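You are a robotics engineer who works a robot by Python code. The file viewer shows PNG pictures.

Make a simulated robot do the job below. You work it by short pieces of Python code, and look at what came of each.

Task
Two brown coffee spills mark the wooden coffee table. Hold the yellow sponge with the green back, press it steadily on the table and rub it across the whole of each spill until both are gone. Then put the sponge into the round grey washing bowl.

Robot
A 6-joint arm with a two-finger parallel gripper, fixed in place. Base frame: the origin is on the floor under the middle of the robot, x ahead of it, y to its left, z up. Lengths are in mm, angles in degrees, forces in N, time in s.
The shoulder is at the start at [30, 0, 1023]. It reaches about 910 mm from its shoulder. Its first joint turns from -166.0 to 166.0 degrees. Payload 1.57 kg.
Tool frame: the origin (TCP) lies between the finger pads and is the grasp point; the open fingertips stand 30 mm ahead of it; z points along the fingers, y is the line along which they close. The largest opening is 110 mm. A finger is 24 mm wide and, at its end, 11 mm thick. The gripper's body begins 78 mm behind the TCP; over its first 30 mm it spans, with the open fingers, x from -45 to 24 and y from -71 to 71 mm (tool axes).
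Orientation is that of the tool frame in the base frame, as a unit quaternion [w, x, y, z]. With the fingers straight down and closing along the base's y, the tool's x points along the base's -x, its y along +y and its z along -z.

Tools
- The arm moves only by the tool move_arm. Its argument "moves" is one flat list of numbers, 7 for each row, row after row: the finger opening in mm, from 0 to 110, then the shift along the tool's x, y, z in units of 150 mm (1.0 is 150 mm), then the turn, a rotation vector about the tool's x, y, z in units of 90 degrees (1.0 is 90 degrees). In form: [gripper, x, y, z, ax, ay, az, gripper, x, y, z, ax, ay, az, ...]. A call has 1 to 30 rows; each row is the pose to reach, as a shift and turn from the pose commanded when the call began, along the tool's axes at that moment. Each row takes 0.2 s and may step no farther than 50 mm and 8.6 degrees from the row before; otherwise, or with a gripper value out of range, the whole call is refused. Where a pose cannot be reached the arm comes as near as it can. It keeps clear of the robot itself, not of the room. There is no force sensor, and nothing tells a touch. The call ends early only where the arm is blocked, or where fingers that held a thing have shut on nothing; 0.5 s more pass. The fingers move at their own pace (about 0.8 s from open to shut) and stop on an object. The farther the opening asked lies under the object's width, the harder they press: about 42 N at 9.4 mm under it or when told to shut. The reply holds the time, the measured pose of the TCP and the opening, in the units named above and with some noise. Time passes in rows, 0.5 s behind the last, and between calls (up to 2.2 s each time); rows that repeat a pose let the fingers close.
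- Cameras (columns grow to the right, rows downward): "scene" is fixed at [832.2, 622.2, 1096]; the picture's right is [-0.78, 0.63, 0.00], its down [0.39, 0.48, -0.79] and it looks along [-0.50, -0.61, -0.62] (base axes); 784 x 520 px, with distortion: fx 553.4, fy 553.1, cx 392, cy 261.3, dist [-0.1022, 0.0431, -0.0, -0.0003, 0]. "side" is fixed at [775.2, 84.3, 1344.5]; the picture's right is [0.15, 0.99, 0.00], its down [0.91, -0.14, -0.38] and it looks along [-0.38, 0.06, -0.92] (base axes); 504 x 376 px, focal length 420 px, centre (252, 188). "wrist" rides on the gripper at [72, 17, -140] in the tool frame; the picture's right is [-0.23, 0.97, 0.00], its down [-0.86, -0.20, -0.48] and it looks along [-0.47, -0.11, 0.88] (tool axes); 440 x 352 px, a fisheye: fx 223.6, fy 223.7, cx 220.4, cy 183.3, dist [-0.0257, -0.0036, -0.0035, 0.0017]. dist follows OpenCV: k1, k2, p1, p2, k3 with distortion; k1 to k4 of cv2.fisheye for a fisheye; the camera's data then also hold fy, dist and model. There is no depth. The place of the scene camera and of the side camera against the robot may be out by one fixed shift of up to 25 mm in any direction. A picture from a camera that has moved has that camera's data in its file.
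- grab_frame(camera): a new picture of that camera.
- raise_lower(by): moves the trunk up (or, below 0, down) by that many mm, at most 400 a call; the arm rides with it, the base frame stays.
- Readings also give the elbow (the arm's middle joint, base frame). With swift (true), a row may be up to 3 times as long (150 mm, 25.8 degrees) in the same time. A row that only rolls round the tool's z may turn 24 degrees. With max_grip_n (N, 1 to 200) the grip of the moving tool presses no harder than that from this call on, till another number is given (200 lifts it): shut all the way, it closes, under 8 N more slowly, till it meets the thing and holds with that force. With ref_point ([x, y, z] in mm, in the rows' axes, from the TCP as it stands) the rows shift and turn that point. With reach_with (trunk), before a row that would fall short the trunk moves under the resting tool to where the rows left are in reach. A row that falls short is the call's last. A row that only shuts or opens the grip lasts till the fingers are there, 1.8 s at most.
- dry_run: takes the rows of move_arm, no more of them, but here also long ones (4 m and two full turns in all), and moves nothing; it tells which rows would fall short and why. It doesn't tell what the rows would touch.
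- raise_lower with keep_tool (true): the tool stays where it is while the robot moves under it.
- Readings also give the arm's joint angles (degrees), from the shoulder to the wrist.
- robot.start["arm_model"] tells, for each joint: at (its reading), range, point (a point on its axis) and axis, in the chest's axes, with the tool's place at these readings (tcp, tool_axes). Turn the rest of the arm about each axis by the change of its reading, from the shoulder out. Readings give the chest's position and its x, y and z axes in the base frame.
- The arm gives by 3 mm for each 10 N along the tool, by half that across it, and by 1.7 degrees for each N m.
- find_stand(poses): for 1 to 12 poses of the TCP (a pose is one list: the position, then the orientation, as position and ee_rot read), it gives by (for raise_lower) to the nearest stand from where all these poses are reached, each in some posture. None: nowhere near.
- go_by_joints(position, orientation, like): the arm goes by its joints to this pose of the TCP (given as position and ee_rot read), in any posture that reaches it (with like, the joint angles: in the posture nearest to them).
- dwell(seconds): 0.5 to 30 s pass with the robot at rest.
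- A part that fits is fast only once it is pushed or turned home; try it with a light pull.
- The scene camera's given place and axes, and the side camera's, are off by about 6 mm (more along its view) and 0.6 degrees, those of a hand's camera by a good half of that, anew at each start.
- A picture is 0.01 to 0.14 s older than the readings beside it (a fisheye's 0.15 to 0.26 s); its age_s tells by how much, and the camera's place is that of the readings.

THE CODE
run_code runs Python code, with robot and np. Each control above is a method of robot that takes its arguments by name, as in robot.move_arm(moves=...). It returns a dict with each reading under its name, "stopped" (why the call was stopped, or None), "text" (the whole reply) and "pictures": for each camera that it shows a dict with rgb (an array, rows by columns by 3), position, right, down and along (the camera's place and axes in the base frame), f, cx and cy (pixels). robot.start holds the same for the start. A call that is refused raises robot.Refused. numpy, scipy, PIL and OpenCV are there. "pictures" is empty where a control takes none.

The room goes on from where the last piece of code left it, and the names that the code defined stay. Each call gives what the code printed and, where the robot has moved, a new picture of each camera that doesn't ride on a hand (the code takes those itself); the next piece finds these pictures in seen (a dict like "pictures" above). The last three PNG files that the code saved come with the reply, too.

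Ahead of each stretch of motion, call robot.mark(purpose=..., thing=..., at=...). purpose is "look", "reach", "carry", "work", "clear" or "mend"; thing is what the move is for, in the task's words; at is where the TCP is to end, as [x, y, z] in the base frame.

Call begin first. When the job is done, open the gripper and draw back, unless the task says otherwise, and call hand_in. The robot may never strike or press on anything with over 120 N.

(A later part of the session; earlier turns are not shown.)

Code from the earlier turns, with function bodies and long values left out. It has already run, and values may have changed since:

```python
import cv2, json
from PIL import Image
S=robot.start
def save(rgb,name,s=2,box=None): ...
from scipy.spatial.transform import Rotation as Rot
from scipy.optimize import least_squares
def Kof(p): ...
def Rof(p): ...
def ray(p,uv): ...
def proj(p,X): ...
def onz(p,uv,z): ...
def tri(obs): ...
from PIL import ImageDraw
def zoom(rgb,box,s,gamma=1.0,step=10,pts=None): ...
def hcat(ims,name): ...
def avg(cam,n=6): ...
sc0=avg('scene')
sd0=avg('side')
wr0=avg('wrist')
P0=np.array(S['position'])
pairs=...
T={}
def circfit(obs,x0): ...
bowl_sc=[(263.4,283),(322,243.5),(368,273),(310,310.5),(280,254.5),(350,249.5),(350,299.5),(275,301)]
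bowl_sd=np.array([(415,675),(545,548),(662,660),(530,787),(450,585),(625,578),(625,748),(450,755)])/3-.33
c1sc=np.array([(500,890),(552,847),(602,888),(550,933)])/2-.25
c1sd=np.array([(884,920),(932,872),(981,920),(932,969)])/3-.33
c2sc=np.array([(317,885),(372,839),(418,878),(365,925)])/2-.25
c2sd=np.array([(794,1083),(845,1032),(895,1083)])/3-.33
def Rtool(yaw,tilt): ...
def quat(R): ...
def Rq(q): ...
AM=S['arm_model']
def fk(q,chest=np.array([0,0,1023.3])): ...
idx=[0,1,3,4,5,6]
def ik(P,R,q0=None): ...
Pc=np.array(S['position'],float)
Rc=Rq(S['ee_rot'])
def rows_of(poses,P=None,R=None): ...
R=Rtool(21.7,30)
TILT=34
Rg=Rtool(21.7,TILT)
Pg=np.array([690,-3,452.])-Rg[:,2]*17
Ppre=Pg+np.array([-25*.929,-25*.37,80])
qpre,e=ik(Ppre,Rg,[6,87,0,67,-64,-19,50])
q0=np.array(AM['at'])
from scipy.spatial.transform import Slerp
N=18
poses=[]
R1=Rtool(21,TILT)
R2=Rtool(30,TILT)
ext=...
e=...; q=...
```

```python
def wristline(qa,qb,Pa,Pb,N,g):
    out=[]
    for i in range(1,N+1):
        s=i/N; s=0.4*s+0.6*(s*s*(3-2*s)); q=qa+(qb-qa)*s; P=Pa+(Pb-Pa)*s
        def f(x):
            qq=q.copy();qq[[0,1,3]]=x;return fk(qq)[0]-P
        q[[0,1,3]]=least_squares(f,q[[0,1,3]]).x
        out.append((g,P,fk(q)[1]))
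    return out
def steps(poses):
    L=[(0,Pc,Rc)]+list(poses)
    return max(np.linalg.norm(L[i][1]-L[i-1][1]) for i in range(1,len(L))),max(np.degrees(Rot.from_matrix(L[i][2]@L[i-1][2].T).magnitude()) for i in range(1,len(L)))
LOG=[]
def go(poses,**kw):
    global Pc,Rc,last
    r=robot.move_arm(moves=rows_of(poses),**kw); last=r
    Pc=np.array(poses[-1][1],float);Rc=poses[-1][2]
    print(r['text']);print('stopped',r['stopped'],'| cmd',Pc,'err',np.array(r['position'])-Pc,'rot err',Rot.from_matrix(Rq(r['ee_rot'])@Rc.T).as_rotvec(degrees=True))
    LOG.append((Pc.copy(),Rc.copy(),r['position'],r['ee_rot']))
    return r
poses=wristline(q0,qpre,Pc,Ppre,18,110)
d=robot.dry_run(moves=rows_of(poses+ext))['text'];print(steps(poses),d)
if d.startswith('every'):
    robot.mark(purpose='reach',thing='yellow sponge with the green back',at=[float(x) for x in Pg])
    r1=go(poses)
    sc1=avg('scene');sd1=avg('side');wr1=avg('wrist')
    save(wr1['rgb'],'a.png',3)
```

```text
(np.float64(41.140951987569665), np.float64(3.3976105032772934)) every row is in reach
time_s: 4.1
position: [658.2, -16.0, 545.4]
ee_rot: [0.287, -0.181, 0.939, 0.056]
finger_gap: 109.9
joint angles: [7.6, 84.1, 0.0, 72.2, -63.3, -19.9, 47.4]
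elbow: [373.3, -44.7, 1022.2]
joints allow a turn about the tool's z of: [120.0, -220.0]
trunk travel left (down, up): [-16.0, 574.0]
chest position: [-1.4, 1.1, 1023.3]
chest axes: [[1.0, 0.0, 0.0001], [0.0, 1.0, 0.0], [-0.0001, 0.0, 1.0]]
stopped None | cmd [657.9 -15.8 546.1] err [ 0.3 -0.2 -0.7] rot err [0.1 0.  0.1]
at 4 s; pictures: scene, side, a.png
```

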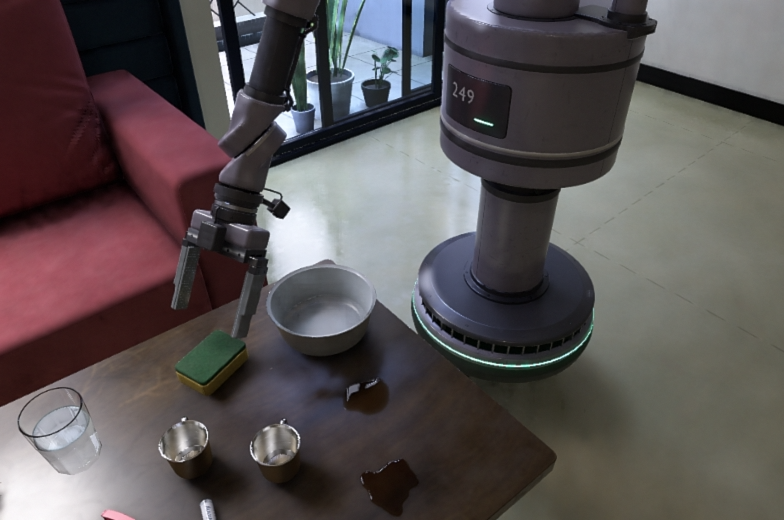

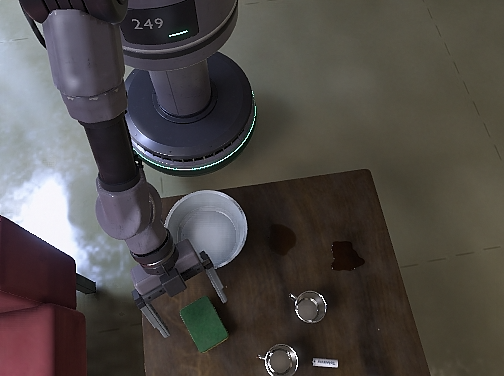

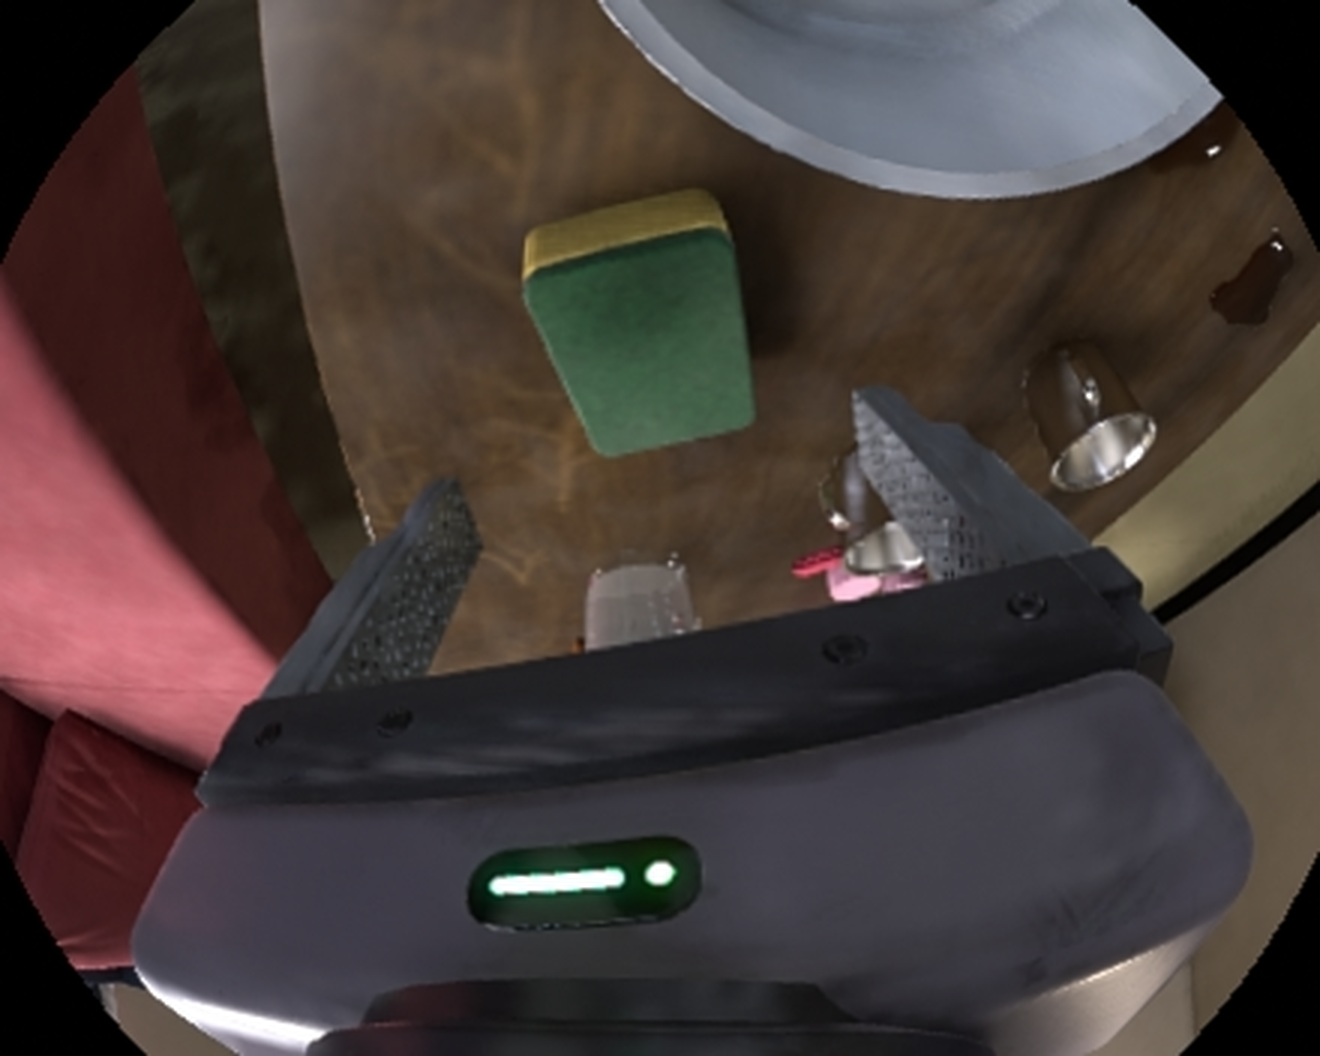

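```python
hcat([zoom(sd0['rgb'],(125,170,310,280),4,.7),zoom(sd1['rgb'],(125,170,310,280),4,.7)],'a.png')
hcat([zoom(sc0['rgb'],(250,230,410,425),4,.7),zoom(sc1['rgb'],(250,230,410,425),4,.7)],'b.png')
hcat([zoom(sc1['rgb'],(160,180,300,400),5,.7),zoom(sd1['rgb'],(125,235,240,360),7,.7)],'c.png')
for g,p,r in poses[8:]:
    print(p,'tipR',p+r@[12,-66,30],'tipL',p+r@[12,66,30],'cam',p+r@[85,17,-133])
```

```text
[471.4 181.  635.8] tipR [475.2 114.9 604.1] tipL [455.9 245.4 604.1] cam [360.8 181.9 749.7]
[498.2 152.7 622.9] tipR [504.4  87.3 590. ] tipL [482.6 217.5 591.9] cam [383.7 149.1 732.8]
[524.7 124.8 610.2] tipR [533.6  60.3 576.2] tipL [508.9 189.9 580. ] cam [405.9 116.5 715.2]
[550.1  97.9 598. ] tipR [562.1  34.4 563.1] tipL [534.2 163.3 568.3] cam [427.   84.6 697.3]
[574.3  72.5 586.4] tipR [589.6   9.9 551.1] tipL [558.  137.9 557. ] cam [446.9  54.2 679.3]
[596.5  49.  575.6] tipR [615.5 -12.7 540.5] tipL [579.9 114.3 546.3] cam [465.2  25.9 661.8]
[616.5  28.  566. ] tipR [639.  -32.8 531.4] tipL [599.4  93.  536.4] cam [481.8   0.3 645.4]
[633.7   9.8 557.8] tipR [659.4 -50.2 524. ] tipL [616.2  74.5 527.6] cam [496.3 -21.9 630.6]
[647.7  -4.9 551. ] tipR [676.2 -64.2 518.4] tipL [629.8  59.3 520.1] cam [508.2 -40.1 618.2]
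[657.9 -15.8 546.1] tipR [688.7 -74.6 514.5] tipL [639.9  48.1 514.5] cam [517.1 -53.5 608.8]
at 4 s; pictures: a.png, b.png, c.png
```

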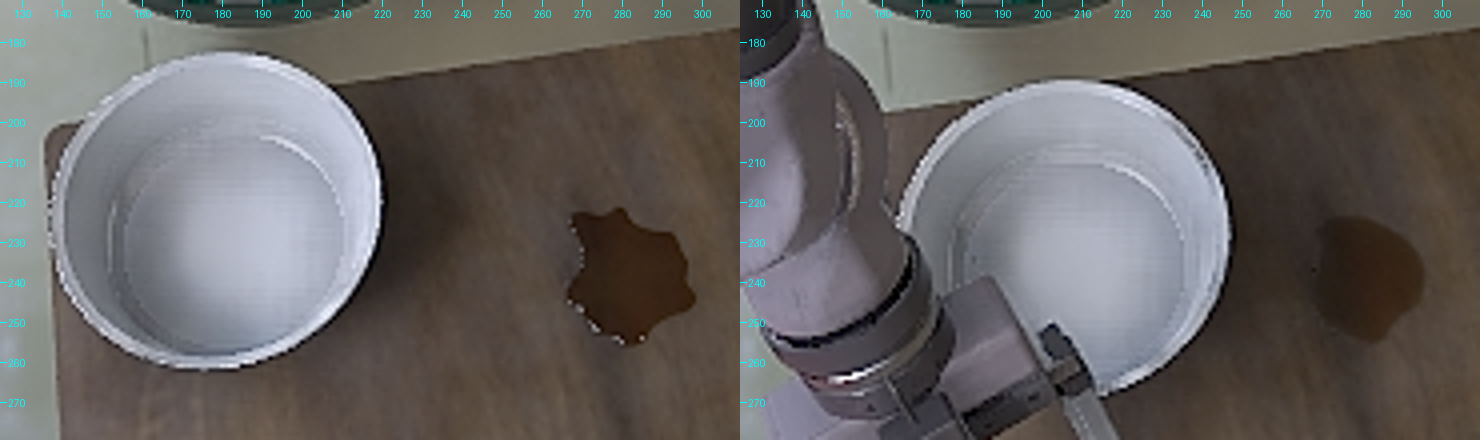

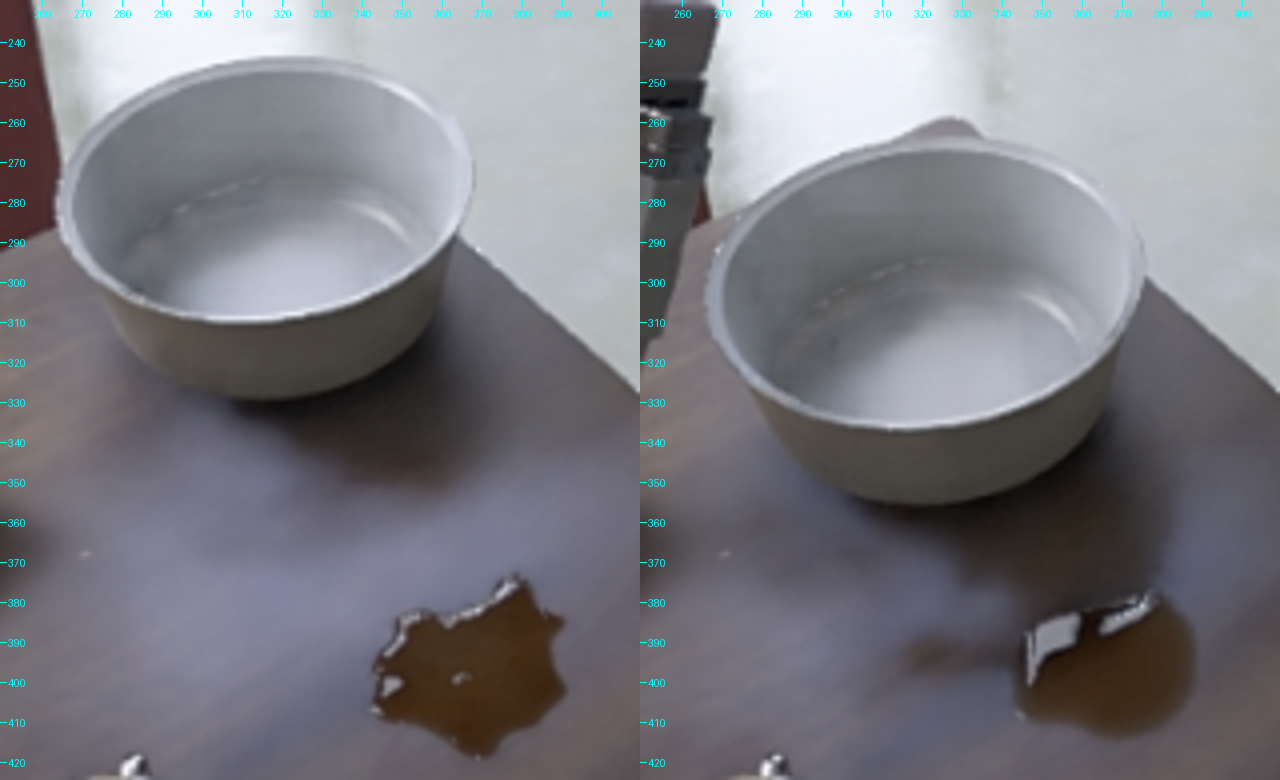

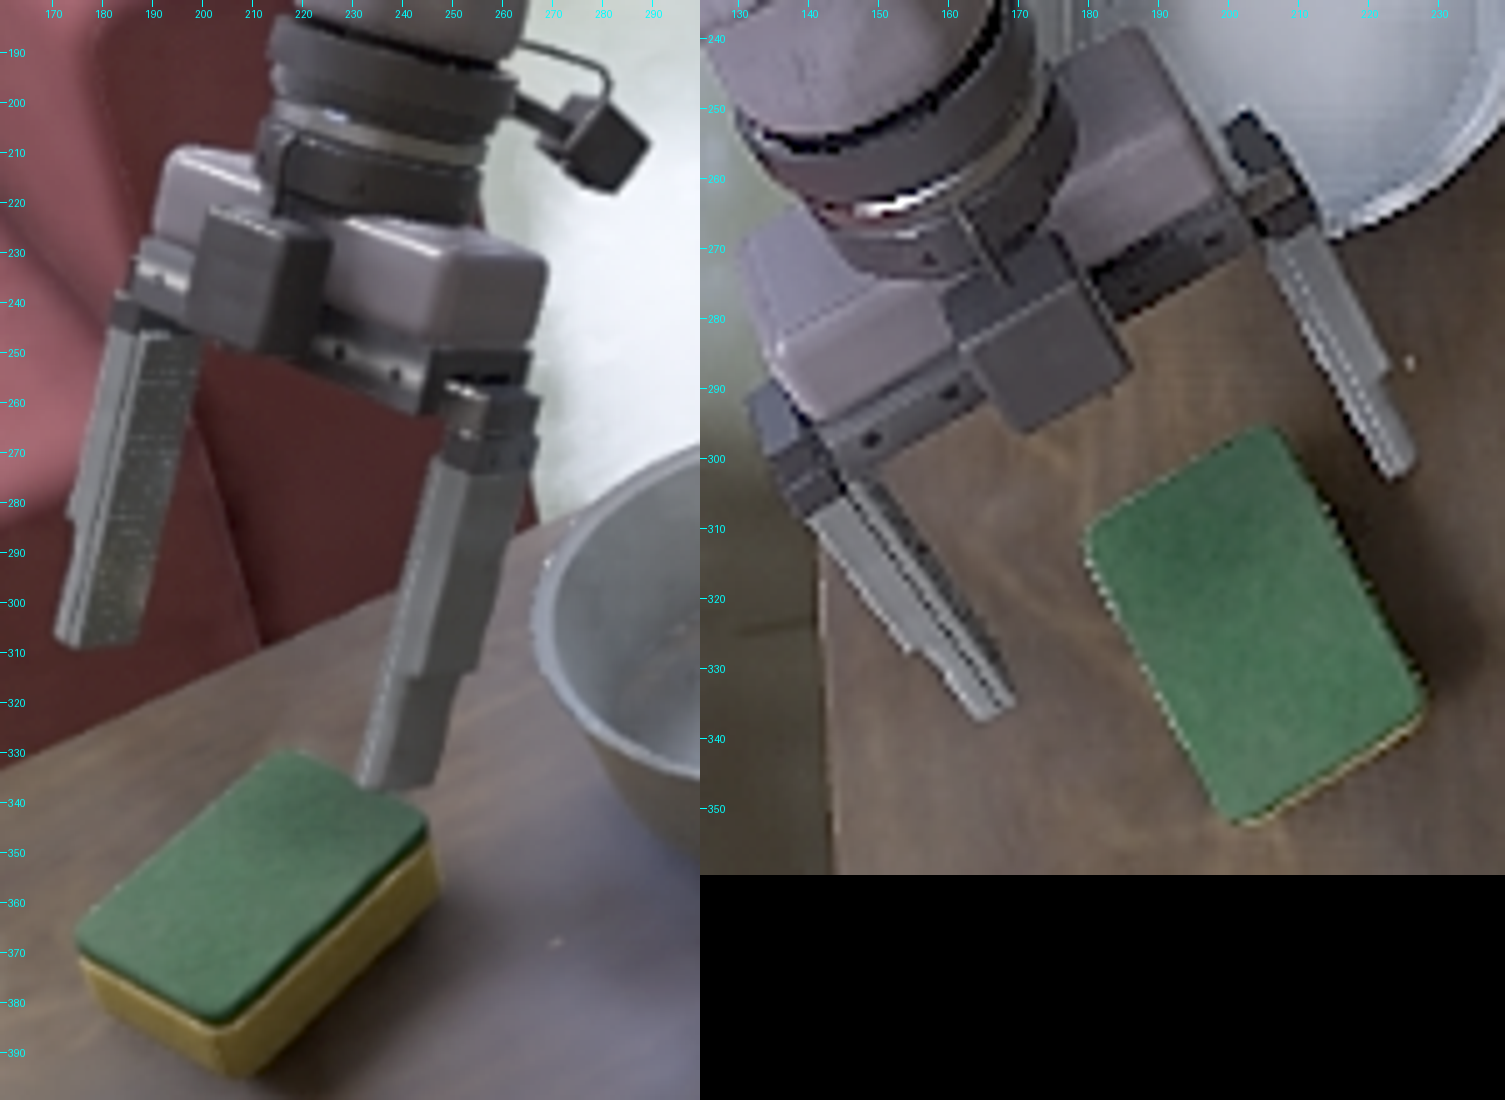

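```python
hcat([zoom(wr1['rgb'],(140,50,310,190),7,.7)],'a.png')
hcat([zoom(wr1['rgb'],(330,20,440,175),6,.6)],'b.png')
from scipy import ndimage as ndi
def green_quad(p,seed,approx):
    a=p['rgb'].astype(float);s=(a[...,1]-a[...,0])/(a.sum(2)+10)
    approx=np.array(approx,float);c=approx.mean(0);lines=[]
    for i in range(4):
        A,B=approx[i],approx[(i+1)%4];t=(B-A)/np.linalg.norm(B-A);n=np.array([t[1],-t[0]])
        if n@(A-c)<0:n=-n
        pts=[]
        for u in np.linspace(.2,.8,15):
            M=A+(B-A)*u;ds=np.linspace(-4,4,81)
            pr=ndi.map_coordinates(s,[M[1]+ds*n[1],M[0]+ds*n[0]],order=1)
            th=(pr[:10].mean()+pr[-10:].mean())/2;k=np.argmax(pr<th);pts.append(ds[k])
        lines.append(round(float(np.median(pts)),2))
    return lines
print(green_quad(sc0,0,[pairs[k][0] for k in ['spA','spB','spC','spD']]))
print(green_quad(sd0,0,[pairs[k][1] for k in ['spA','spB','spC','spD']]))
print(proj(wr1,[T[k] for k in ['spA','spB','spC','spD','s2a','s2b','s2c','s2d']]))
```

```text
[-0.6, 1.9, 1.0, 0.2]
[-0.2, 1.0, -0.1, 0.3]
[[175.1 103.8]
 [244.5  84.7]
 [253.5 147.9]
 [201.7 159.3]
 [423.2  78.3]
 [429.2  87.1]
 [418.3 106.4]
 [400.2  98.8]]
at 4 s; pictures: a.png, b.png
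```

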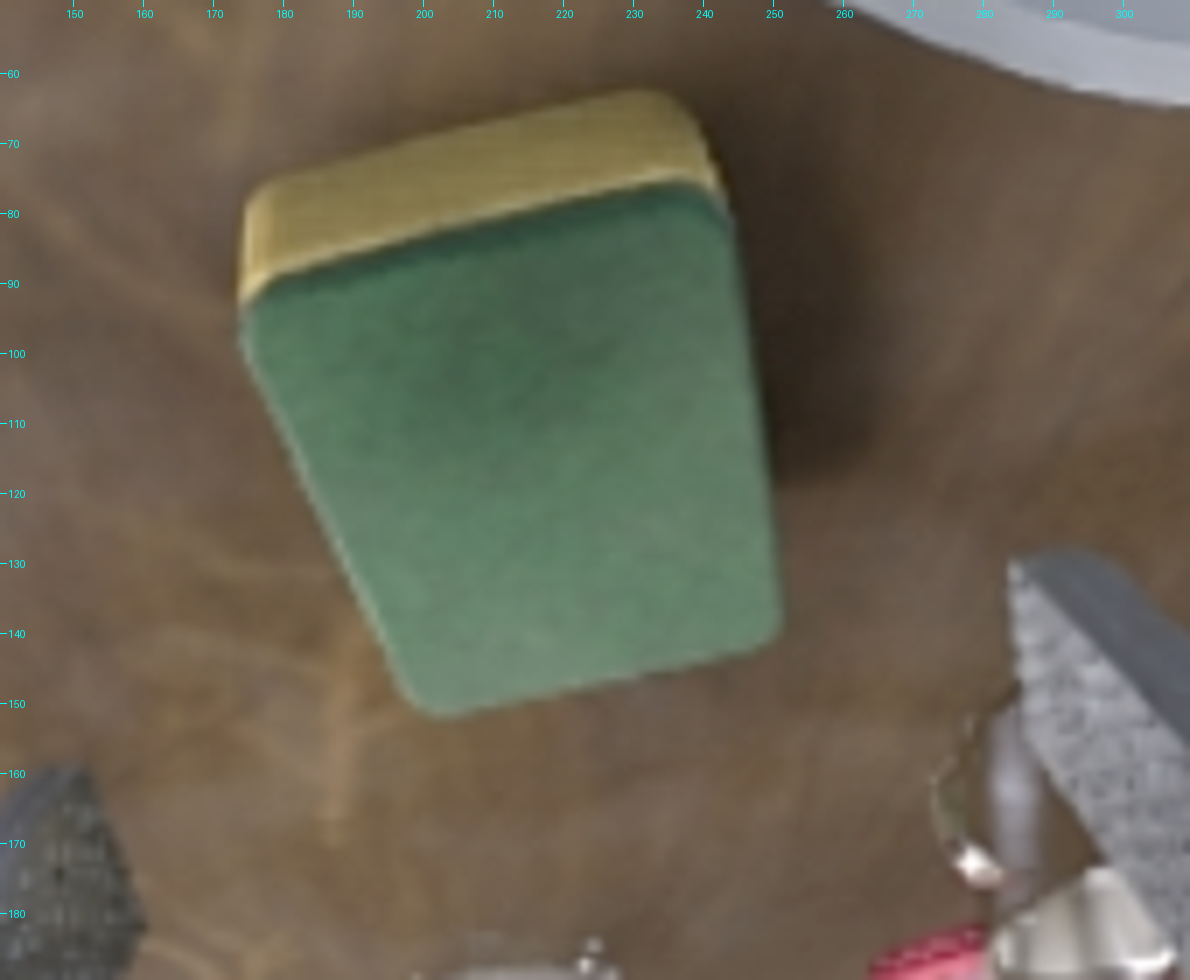

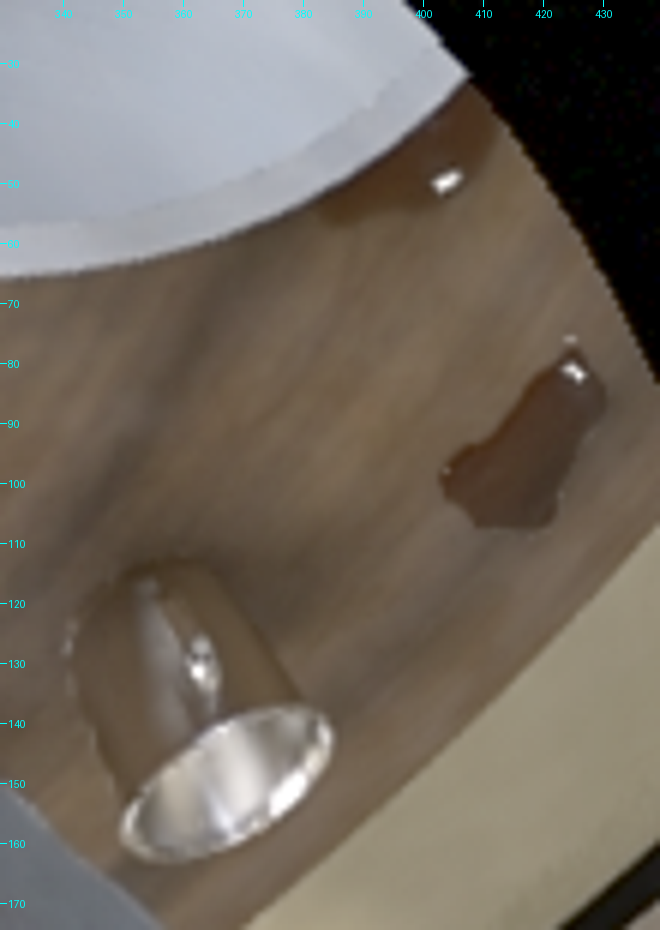

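```python
P1=np.array(r1['position']);R1m=Rq(r1['ee_rot']);R0m=Rq(S['ee_rot'])
def adj(p,dt,dr):
    q=dict(p);R=Rof(p);R2=R@Rot.from_rotvec(dr,degrees=True).as_matrix()
    q['position']=np.array(p['position'])+dt;q['right'],q['down'],q['along']=R2.T;return q
def cam(p,kind,x):
    if kind=='sc': return adj(p,x[0:3]+x[3:6],x[6:9])
    if kind=='sd': return adj(p,x[0:3]+x[9:12],x[12:15])
    return adj(p,Rof(p)@x[15:18],x[18:21])
known=[]
for uv,t in [((579,232.3),(-12,-55,30)),((590,226),(12,-55,30)),((660.4,278.3),(-12,55,30))]: known.append((sc0,'sc',uv,P0+R0m@t))
for uv,t in [((337.7,71.2),(-12,-55,30)),((394.3,64),(-12,55,30)),((391.3,54.5),(12,55,30))]: known.append((sd0,'sd',uv,P0+R0m@t))
for uv,t in [((174.7,309.2),(-12,-55,30)),((186.3,307.8),(12,-55,30)),((230.3,335.3),(-12,55,30))]: known.append((sc1,'sc',uv,P1+R1m@t))
for uv,t in [((169.6,335),(-12,-55,30)),((223,303.5),(-12,55,30))]: known.append((sd1,'sd',uv,P1+R1m@t))
for uv,t in [((152,159),(12,-55,30)),((160.3,182),(-12,-55,30)),((286,155.5),(-12,55,30)),((283.6,130),(12,55,30))]: known.append((wr1,'wr',uv,P1+R1m@t))
tabpts={k:[(sc0,'sc',pairs[k][0]),(sd0,'sd',pairs[k][1])] for k in ['s1a','s1b','s1c','s1d','s2a','s2b','s2c','s2d','speck','corner']}
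tabpts['corner']=[(sc0,'sc',(556.3,456.3)),(sd0,'sd',(368.8,169.5)),(wr0,'wr',(254.3,151.7))]
tabpts['s1a'].append((wr0,'wr',(154.7,212.3)));tabpts['s1b'].append((wr0,'wr',(164.3,209.3)));tabpts['s1c'].append((wr0,'wr',(177.3,214.5)))
tabpts['s2a'].append((wr1,'wr',(424.7,76.5)));tabpts['s2b'].append((wr1,'wr',(430.5,86)));tabpts['s2c'].append((wr1,'wr',(420.5,106.7)));tabpts['s2d'].append((wr1,'wr',(402.7,98.7)))
spobs=[(sc0,'sc',[(216.8,327.3),(246.8,342.3),(203,384.3),(172.3,366.8)]),(sd0,'sd',[(178.2,310.3),(205.8,293.3),(229.3,336),(200.3,353.8)]),(wr1,'wr',[(171.3,95),(243,76.8),(251.8,141.8),(199.3,153)])]
keys=list(tabpts)
def spc(s):
    c,sn=np.cos(np.radians(s[3])),np.sin(np.radians(s[3]));u=np.array([c,sn,0]);v=np.array([-sn,c,0])
    return np.array([s[:3]+a*u*s[4]/2+b*v*s[5]/2 for a,b in [(-1,-1),(-1,1),(1,1),(1,-1)]])
sig=np.r_[[12]*3,[5]*3,[.45]*3,[5]*3,[.45]*3,[3]*3,[.3]*3]
def res(x):
    r=list(x[:21]/sig)
    for p,k,uv,X in known: r+=list((proj(cam(p,k,x),X)[0]-uv)/.7)
    for i,n in enumerate(keys):
        X=np.r_[x[28+2*i:30+2*i],x[21]]
        for p,k,uv in tabpts[n]: r+=list((proj(cam(p,k,x),X)[0]-uv)/.8)
    for p,k,uv in spobs: r+=list((proj(cam(p,k,x),spc(x[22:28]))-uv).ravel()/.7)
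    return np.array(r)
x0=np.r_[np.zeros(21),427,690,0,465,21.7,97,64,np.array([T[k][:2] for k in keys]).ravel()]
sol=least_squares(res,x0);X=sol.x;sd=np.sqrt(np.diag(np.linalg.inv(sol.jac.T@sol.jac)))
print(X[:21]);print('table',X[21],sd[21],'sponge',X[22:28],sd[22:28],'rms',np.sqrt(np.mean(sol.fun[21:]**2)),np.abs(sol.fun).max())
print(dict(zip(keys,X[28:].reshape(-1,2))))
SC=lambda p:cam(p,'sc',X);SD=lambda p:cam(p,'sd',X);WR=lambda p:cam(p,'wr',X)
print('bowl0',circfit([(SC(sc0),bowl_sc),(SD(sd0),bowl_sd)],[450,0,500,85]))
b1sc=[(265.7,303),(326,263.5),(375.7,296),(315,337.2)];b1sd=[(207,189.3),(247.5,227),(215,268.7),(163.3,223)];b1wr=[(328,66),(407.5,32),(257,50),(200,1),(380,54.2)]
print('bowl1',circfit([(SC(sc1),b1sc),(SD(sd1),b1sd),(WR(wr1),b1wr)],[500,25,500,85]))
print('cup1',circfit([(SC(sc0),c1sc),(SD(sd0),c1sd)],[680,220,480,30]))
print('cup2',circfit([(SC(sc0),c2sc),(SD(sd0),c2sd)],[780,150,480,30]))
print('cup1 handle',tri([(SC(sc0),(283,420)),(SD(sd0),(290.3,294.7))]))
# sponge lower edge height
C=spc(X[22:28])
for z in [420,424,428,432]:
    Cb=C.copy();Cb[:,2]=z;print(z,proj(SC(sc0),[(Cb[2]+Cb[3])/2,(Cb[1]+Cb[2])/2]).ravel(),proj(WR(wr1),(Cb[0]+Cb[1])/2))
```

```text
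[-8.2 -8.  -5.2 -3.3 -4.2 -4.9 -0.2 -0.3 -0.1  1.9  2.9  4.  -0.1  0.4  0.   2.   4.3  3.2 -0.3  0.2  0. ]
table 433.3775970858164 0.976899870288974 sponge [686.7  -1.1 465.9  21.8  95.2  63.9] [0.5 0.4 0.7 0.3 0.7 0.6] rms 0.6138884521891813 1.9908695304007196
{'s1a': array([491.6, 164.4]), 's1b': array([491.2, 192.6]), 's1c': array([511.6, 218.8]), 's1d': array([552.7, 223. ]), 's2a': array([557.1, 300. ]), 's2b': array([563.3, 339.1]), 's2c': array([611.7, 358.3]), 's2d': array([614.7, 284.6]), 'speck': array([616.8,  53.3]), 'corner': array([395.8, 427.4])}
bowl0 (array([477.6, -24.8, 499.1,  87.2]), np.float64(0.8538445146281749))
bowl1 (array([502.5,  28.2, 498.9,  87.7]), np.float64(0.8419757303525676))
cup1 (array([690.8, 213.6, 489.8,  31.4]), np.float64(0.41659953471325))
cup2 (array([780.4, 138. , 490.2,  31.7]), np.float64(0.2509098178505536))
cup1 handle (array([661.5, 179.8, 477.9]), [0.5, 0.5])
420 [194.2 395.  231.3 382.1] [[202.9  59.4]]
424 [193.6 393.3 230.8 380.4] [[203.2  61.3]]
428 [193.  391.6 230.3 378.7] [[203.5  63.2]]
432 [192.3 389.9 229.8 377. ] [[203.8  65.2]]
at 4 s; pictures: none, as the robot has not moved
```

```python
ZT=433.7
def box(x0,x1,y0,y1,z0,z1,st=4):
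    g=np.meshgrid(*[np.linspace(a,b,max(2,int(abs(b-a)/st)+1)) for a,b in [(x0,x1),(y0,y1),(z0,z1)]]);return np.c_[g[0].ravel(),g[1].ravel(),g[2].ravel()]
Rcam=R1m.T@Rof(WR(wr1));Pcam=R1m.T@(WR(wr1)['position']-P1);print(Pcam)
def hand(g):
    d={}
    d['fing']=np.vstack([box(-12,12,s*g/2,s*(g/2+11),0,30) for s in(1,-1)]+[box(-12,12,s*g/2,s*(g/2+16),-78,2) for s in(1,-1)])
    d['body']=np.vstack([box(-24,24,-71,71,-130,-78),box(-45,-24,-16,16,-115,-78),box(-40,40,-40,40,-243,-130,8)])
    d['cam']=box(-16,16,-16,16,-30,3)@Rcam.T+Pcam
    return d
BOWL=np.array([502.5,28.2])
def segd(Q,a,b):
    a=np.array(a,float);b=np.array(b,float);t=np.clip((Q-a)@(b-a)/((b-a)@(b-a)),0,1);return np.linalg.norm(Q-a-t[:,None]*(b-a),axis=1)
def dbowl(W):
    Q=np.c_[np.linalg.norm(W[:,:2]-BOWL,axis=1),W[:,2]];return min(segd(Q,(70,ZT),(83,498)).min()-1.5,segd(Q,(82,497.5),(87,497.5)).min()-1.5)
def dcup(W):
    o=[]
    for c,r in [((690.8,213.6),32),((780.4,138),32),((664,183),8)]:
        o.append(np.hypot(np.maximum(np.linalg.norm(W[:,:2]-c,axis=1)-r,0),np.maximum(W[:,2]-491,0)).min())
    return min(o)
Rg=Rtool(21.8,TILT);GC=np.array([686.7,-1.1,457.]);OFF=19
Pg=GC-Rg[:,2]*OFF
SPT=(box(-48,48,-33,33,ZT-457,9)@Rot.from_euler('z',21.8,degrees=True).as_matrix().T+GC-Pg)@Rg
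def clear(g,P,R,sp=True):
    d=hand(g)
    if sp:d['sp']=SPT
    return {k:(round(dbowl(v@R.T+P)),round(dcup(v@R.T+P))) for k,v in d.items()}
def at(x,y,z,yaw,tilt=None):
    R=Rtool(yaw,TILT if tilt is None else tilt);return np.array([x,y,z],float)-R[:,2]*OFF,R
print('grasp',Pg,clear(90,Pg,Rg,False))
for yaw in [20,10,0,-10]:
    for y in [150,160,170]:
        P,R=at(528,y,457,yaw);print(yaw,y,clear(64,P,R),ik(P,R,[-20,90,0,87,30,-37,0])[0])
for yaw in [0,20]:
  for dx in [0,5,10]:
    P,R=at(502.5+dx,28.2,461,yaw);print('bowl',dx,clear(76,P,R))
H=np.vstack(list(hand(110).values()))
hcat([zoom(sc1['rgb'],(160,180,300,400),5,.7,pts=proj(SC(sc1),box(-16,16,-16,16,-30,3,40)@Rcam.T@R1m.T+R1m@Pcam+P1))],'a.png')
def top(p,x0=440,x1=740,y0=90,y1=440,s=3,gamma=.6):
    xs=np.arange(x0,x1,1/s);ys=np.arange(y0,y1,1/s);Y,Xx=np.meshgrid(ys,xs)
    uv=proj(p,np.c_[Xx.ravel(),Y.ravel(),np.full(Y.size,ZT)]).astype(np.float32).reshape(*Y.shape,2)
    a=cv2.remap(p['rgb'],uv[...,0],uv[...,1],cv2.INTER_CUBIC);a=((a/255.)**gamma*255).astype(np.uint8)
    im=Image.fromarray(a);d=ImageDraw.Draw(im)
    for x in range(int(x0/20+1)*20,x1,20): d.line([0,(x-x0)*s,8,(x-x0)*s],fill='cyan');d.text((10,(x-x0)*s-5),str(x),fill='cyan')
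    for y in range(int(y0/20+1)*20,y1,20): d.line([(y-y0)*s,0,(y-y0)*s,8],fill='cyan');d.text(((y-y0)*s-8,10),str(y),fill='cyan')
    return im
hcat([top(SD(sd0),s=2),top(SD(sd1),s=2)],'b.png')
```

```text
[  66.5   16.8 -139. ]
grasp [676.8  -5.  472.8] {'fing': (29, 96), 'body': (25, 141), 'cam': (35, 236)}
20 150 {'fing': (-1, 116), 'body': (25, 164), 'cam': (62, 276), 'sp': (-1, 83)} [-15.5  89.2   0.   91.9   6.1 -40.8  10.4]
20 160 {'fing': (-1, 112), 'body': (25, 162), 'cam': (66, 274), 'sp': (7, 80)} [-17.   89.2   0.   91.4   7.4 -40.2  10.3]
20 170 {'fing': (-1, 108), 'body': (25, 159), 'cam': (72, 272), 'sp': (16, 76)} [-18.4  89.3   0.   90.8   8.6 -39.5  10.2]
10 150 {'fing': (-1, 118), 'body': (25, 165), 'cam': (79, 274), 'sp': (4, 84)} [-19.4  89.2   0.   91.7  19.6 -40.5  10.7]
10 160 {'fing': (-1, 118), 'body': (24, 163), 'cam': (85, 273), 'sp': (14, 82)} [-20.8  89.3   0.   91.   21.  -39.8  10.4]
10 170 {'fing': (-1, 114), 'body': (25, 162), 'cam': (91, 272), 'sp': (24, 80)} [-22.2  89.3   0.   90.3  22.4 -39.    9.9]
0 150 {'fing': (-1, 112), 'body': (24, 162), 'cam': (96, 269), 'sp': (11, 80)} [-23.1  89.3   0.   90.3  33.4 -39.1   9.8]
0 160 {'fing': (-1, 112), 'body': (25, 162), 'cam': (102, 269), 'sp': (20, 80)} [-24.5  89.4   0.   89.5  35.  -38.3   9. ]
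0 170 {'fing': (5, 113), 'body': (25, 162), 'cam': (109, 270), 'sp': (30, 80)} [-25.8  89.5   0.   88.6  36.7 -37.5   8.1]
-10 150 {'fing': (-1, 105), 'body': (25, 160), 'cam': (111, 263), 'sp': (13, 75)} [-26.4  89.6   0.   87.7  48.4 -37.    6.5]
-10 160 {'fing': (-1, 106), 'body': (26, 159), 'cam': (118, 264), 'sp': (23, 75)} [-27.7  89.8   0.   86.7  50.5 -36.3   5.1]
-10 170 {'fing': (8, 108), 'body': (30, 159), 'cam': (125, 265), 'sp': (32, 76)} [-28.9  89.9   0.   85.6  52.6 -35.6   3.7]
bowl 0 {'fing': (13, 172), 'body': (29, 215), 'cam': (73, 320), 'sp': (11, 158)}
bowl 5 {'fing': (16, 168), 'body': (28, 210), 'cam': (69, 316), 'sp': (7, 155)}
bowl 10 {'fing': (18, 164), 'body': (29, 206), 'cam': (65, 311), 'sp': (2, 152)}
bowl 0 {'fing': (13, 185), 'body': (29, 238), 'cam': (73, 342), 'sp': (11, 159)}
bowl 5 {'fing': (14, 181), 'body': (28, 234), 'cam': (69, 338), 'sp': (6, 155)}
bowl 10 {'fing': (15, 177), 'body': (28, 231), 'cam': (66, 334), 'sp': (1, 151)}
at 4 s; pictures: a.png, b.png
```

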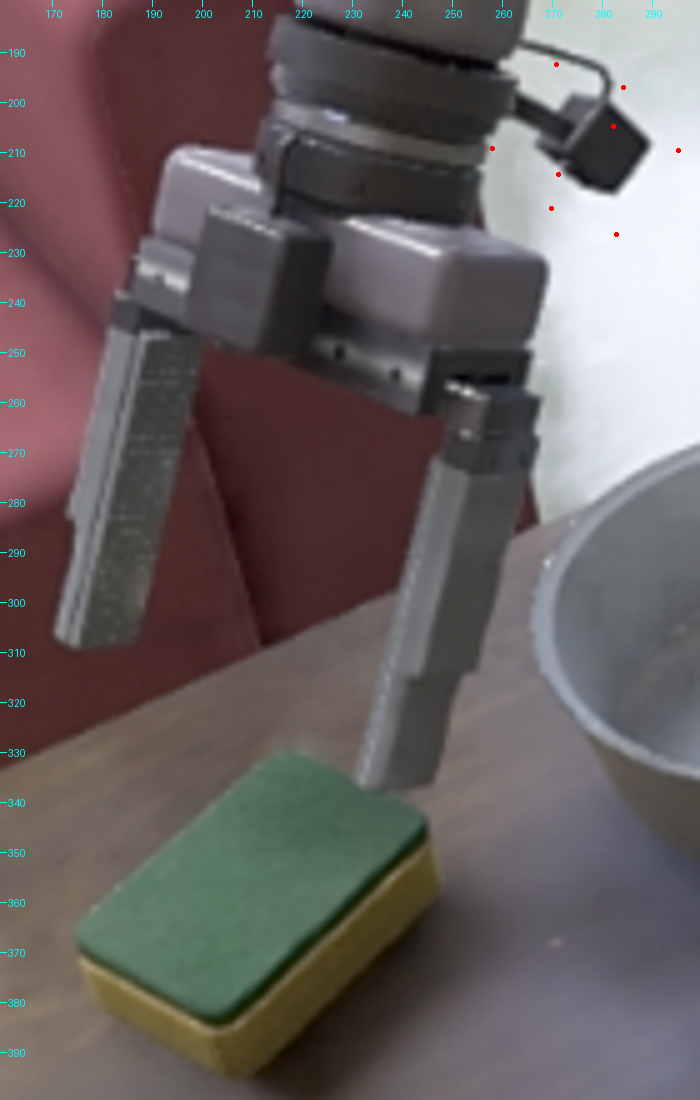

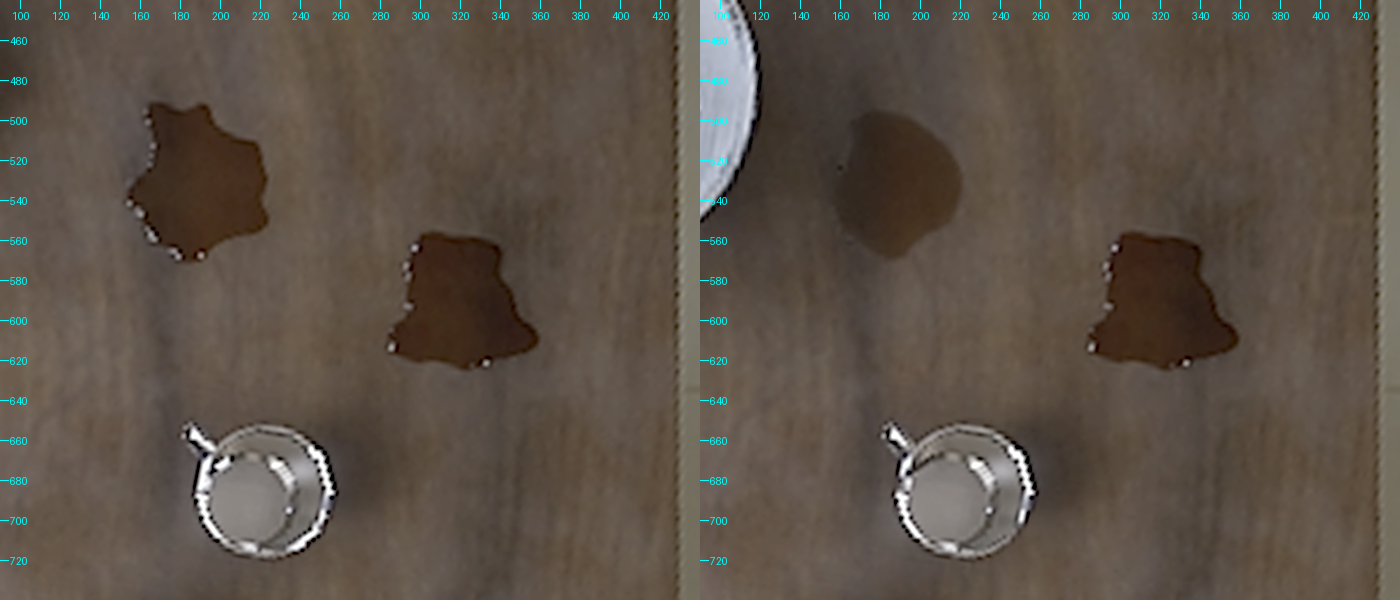

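```python
def line(Pa,Ra,Pb,Rb,N,g,ease=.6):
    sl=Slerp([0,1],Rot.from_matrix([Ra,Rb]));o=[]
    for i in range(1,N+1):
        s=i/N;s=(1-ease)*s+ease*s*s*(3-2*s);s=min(s,1);o.append((g,Pa+(Pb-Pa)*s,sl(s).as_matrix()))
    return o
Pg=Pg+[0,0,.5]
poses=line(Pc,Rc,Pg,Rg,6,90)+[(90,Pg,Rg),(48,Pg,Rg)]
d=robot.dry_run(moves=rows_of(poses))['text'];print(steps(poses),d)
if d.startswith('every'):
    robot.mark(purpose='reach',thing='yellow sponge with the green back',at=[float(x) for x in Pg])
    r2=go(poses)
    sc2=avg('scene');sd2=avg('side');wr2=avg('wrist')
    save(wr2['rgb'],'a.png',3)
    hcat([zoom(sc2['rgb'],(160,250,300,410),5,.7),zoom(sd2['rgb'],(135,245,250,365),7,.7)],'b.png')
```

```text
(np.float64(16.04692233319584), np.float64(0.02111111111112563)) every row is in reach
time_s: 6.8
position: [676.4, -4.7, 473.8]
ee_rot: [0.287, -0.181, 0.939, 0.056]
finger_gap: 49.7
joint angles: [6.0, 99.6, 0.0, 50.2, -84.0, -17.5, 69.2]
elbow: [361.9, -36.9, 931.0]
joints allow a turn about the tool's z of: [100.0, -240.0]
trunk travel left (down, up): [-16.0, 574.0]
chest position: [-1.4, 1.1, 1023.3]
chest axes: [[1.0, 0.0, 0.0001], [0.0, 1.0, 0.0], [-0.0001, 0.0, 1.0]]
stopped None | cmd [676.8  -5.  473.3] err [-0.4  0.3  0.5] rot err [0.1 0.  0. ]
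at 7 s; pictures: scene, side, a.png, b.png
```

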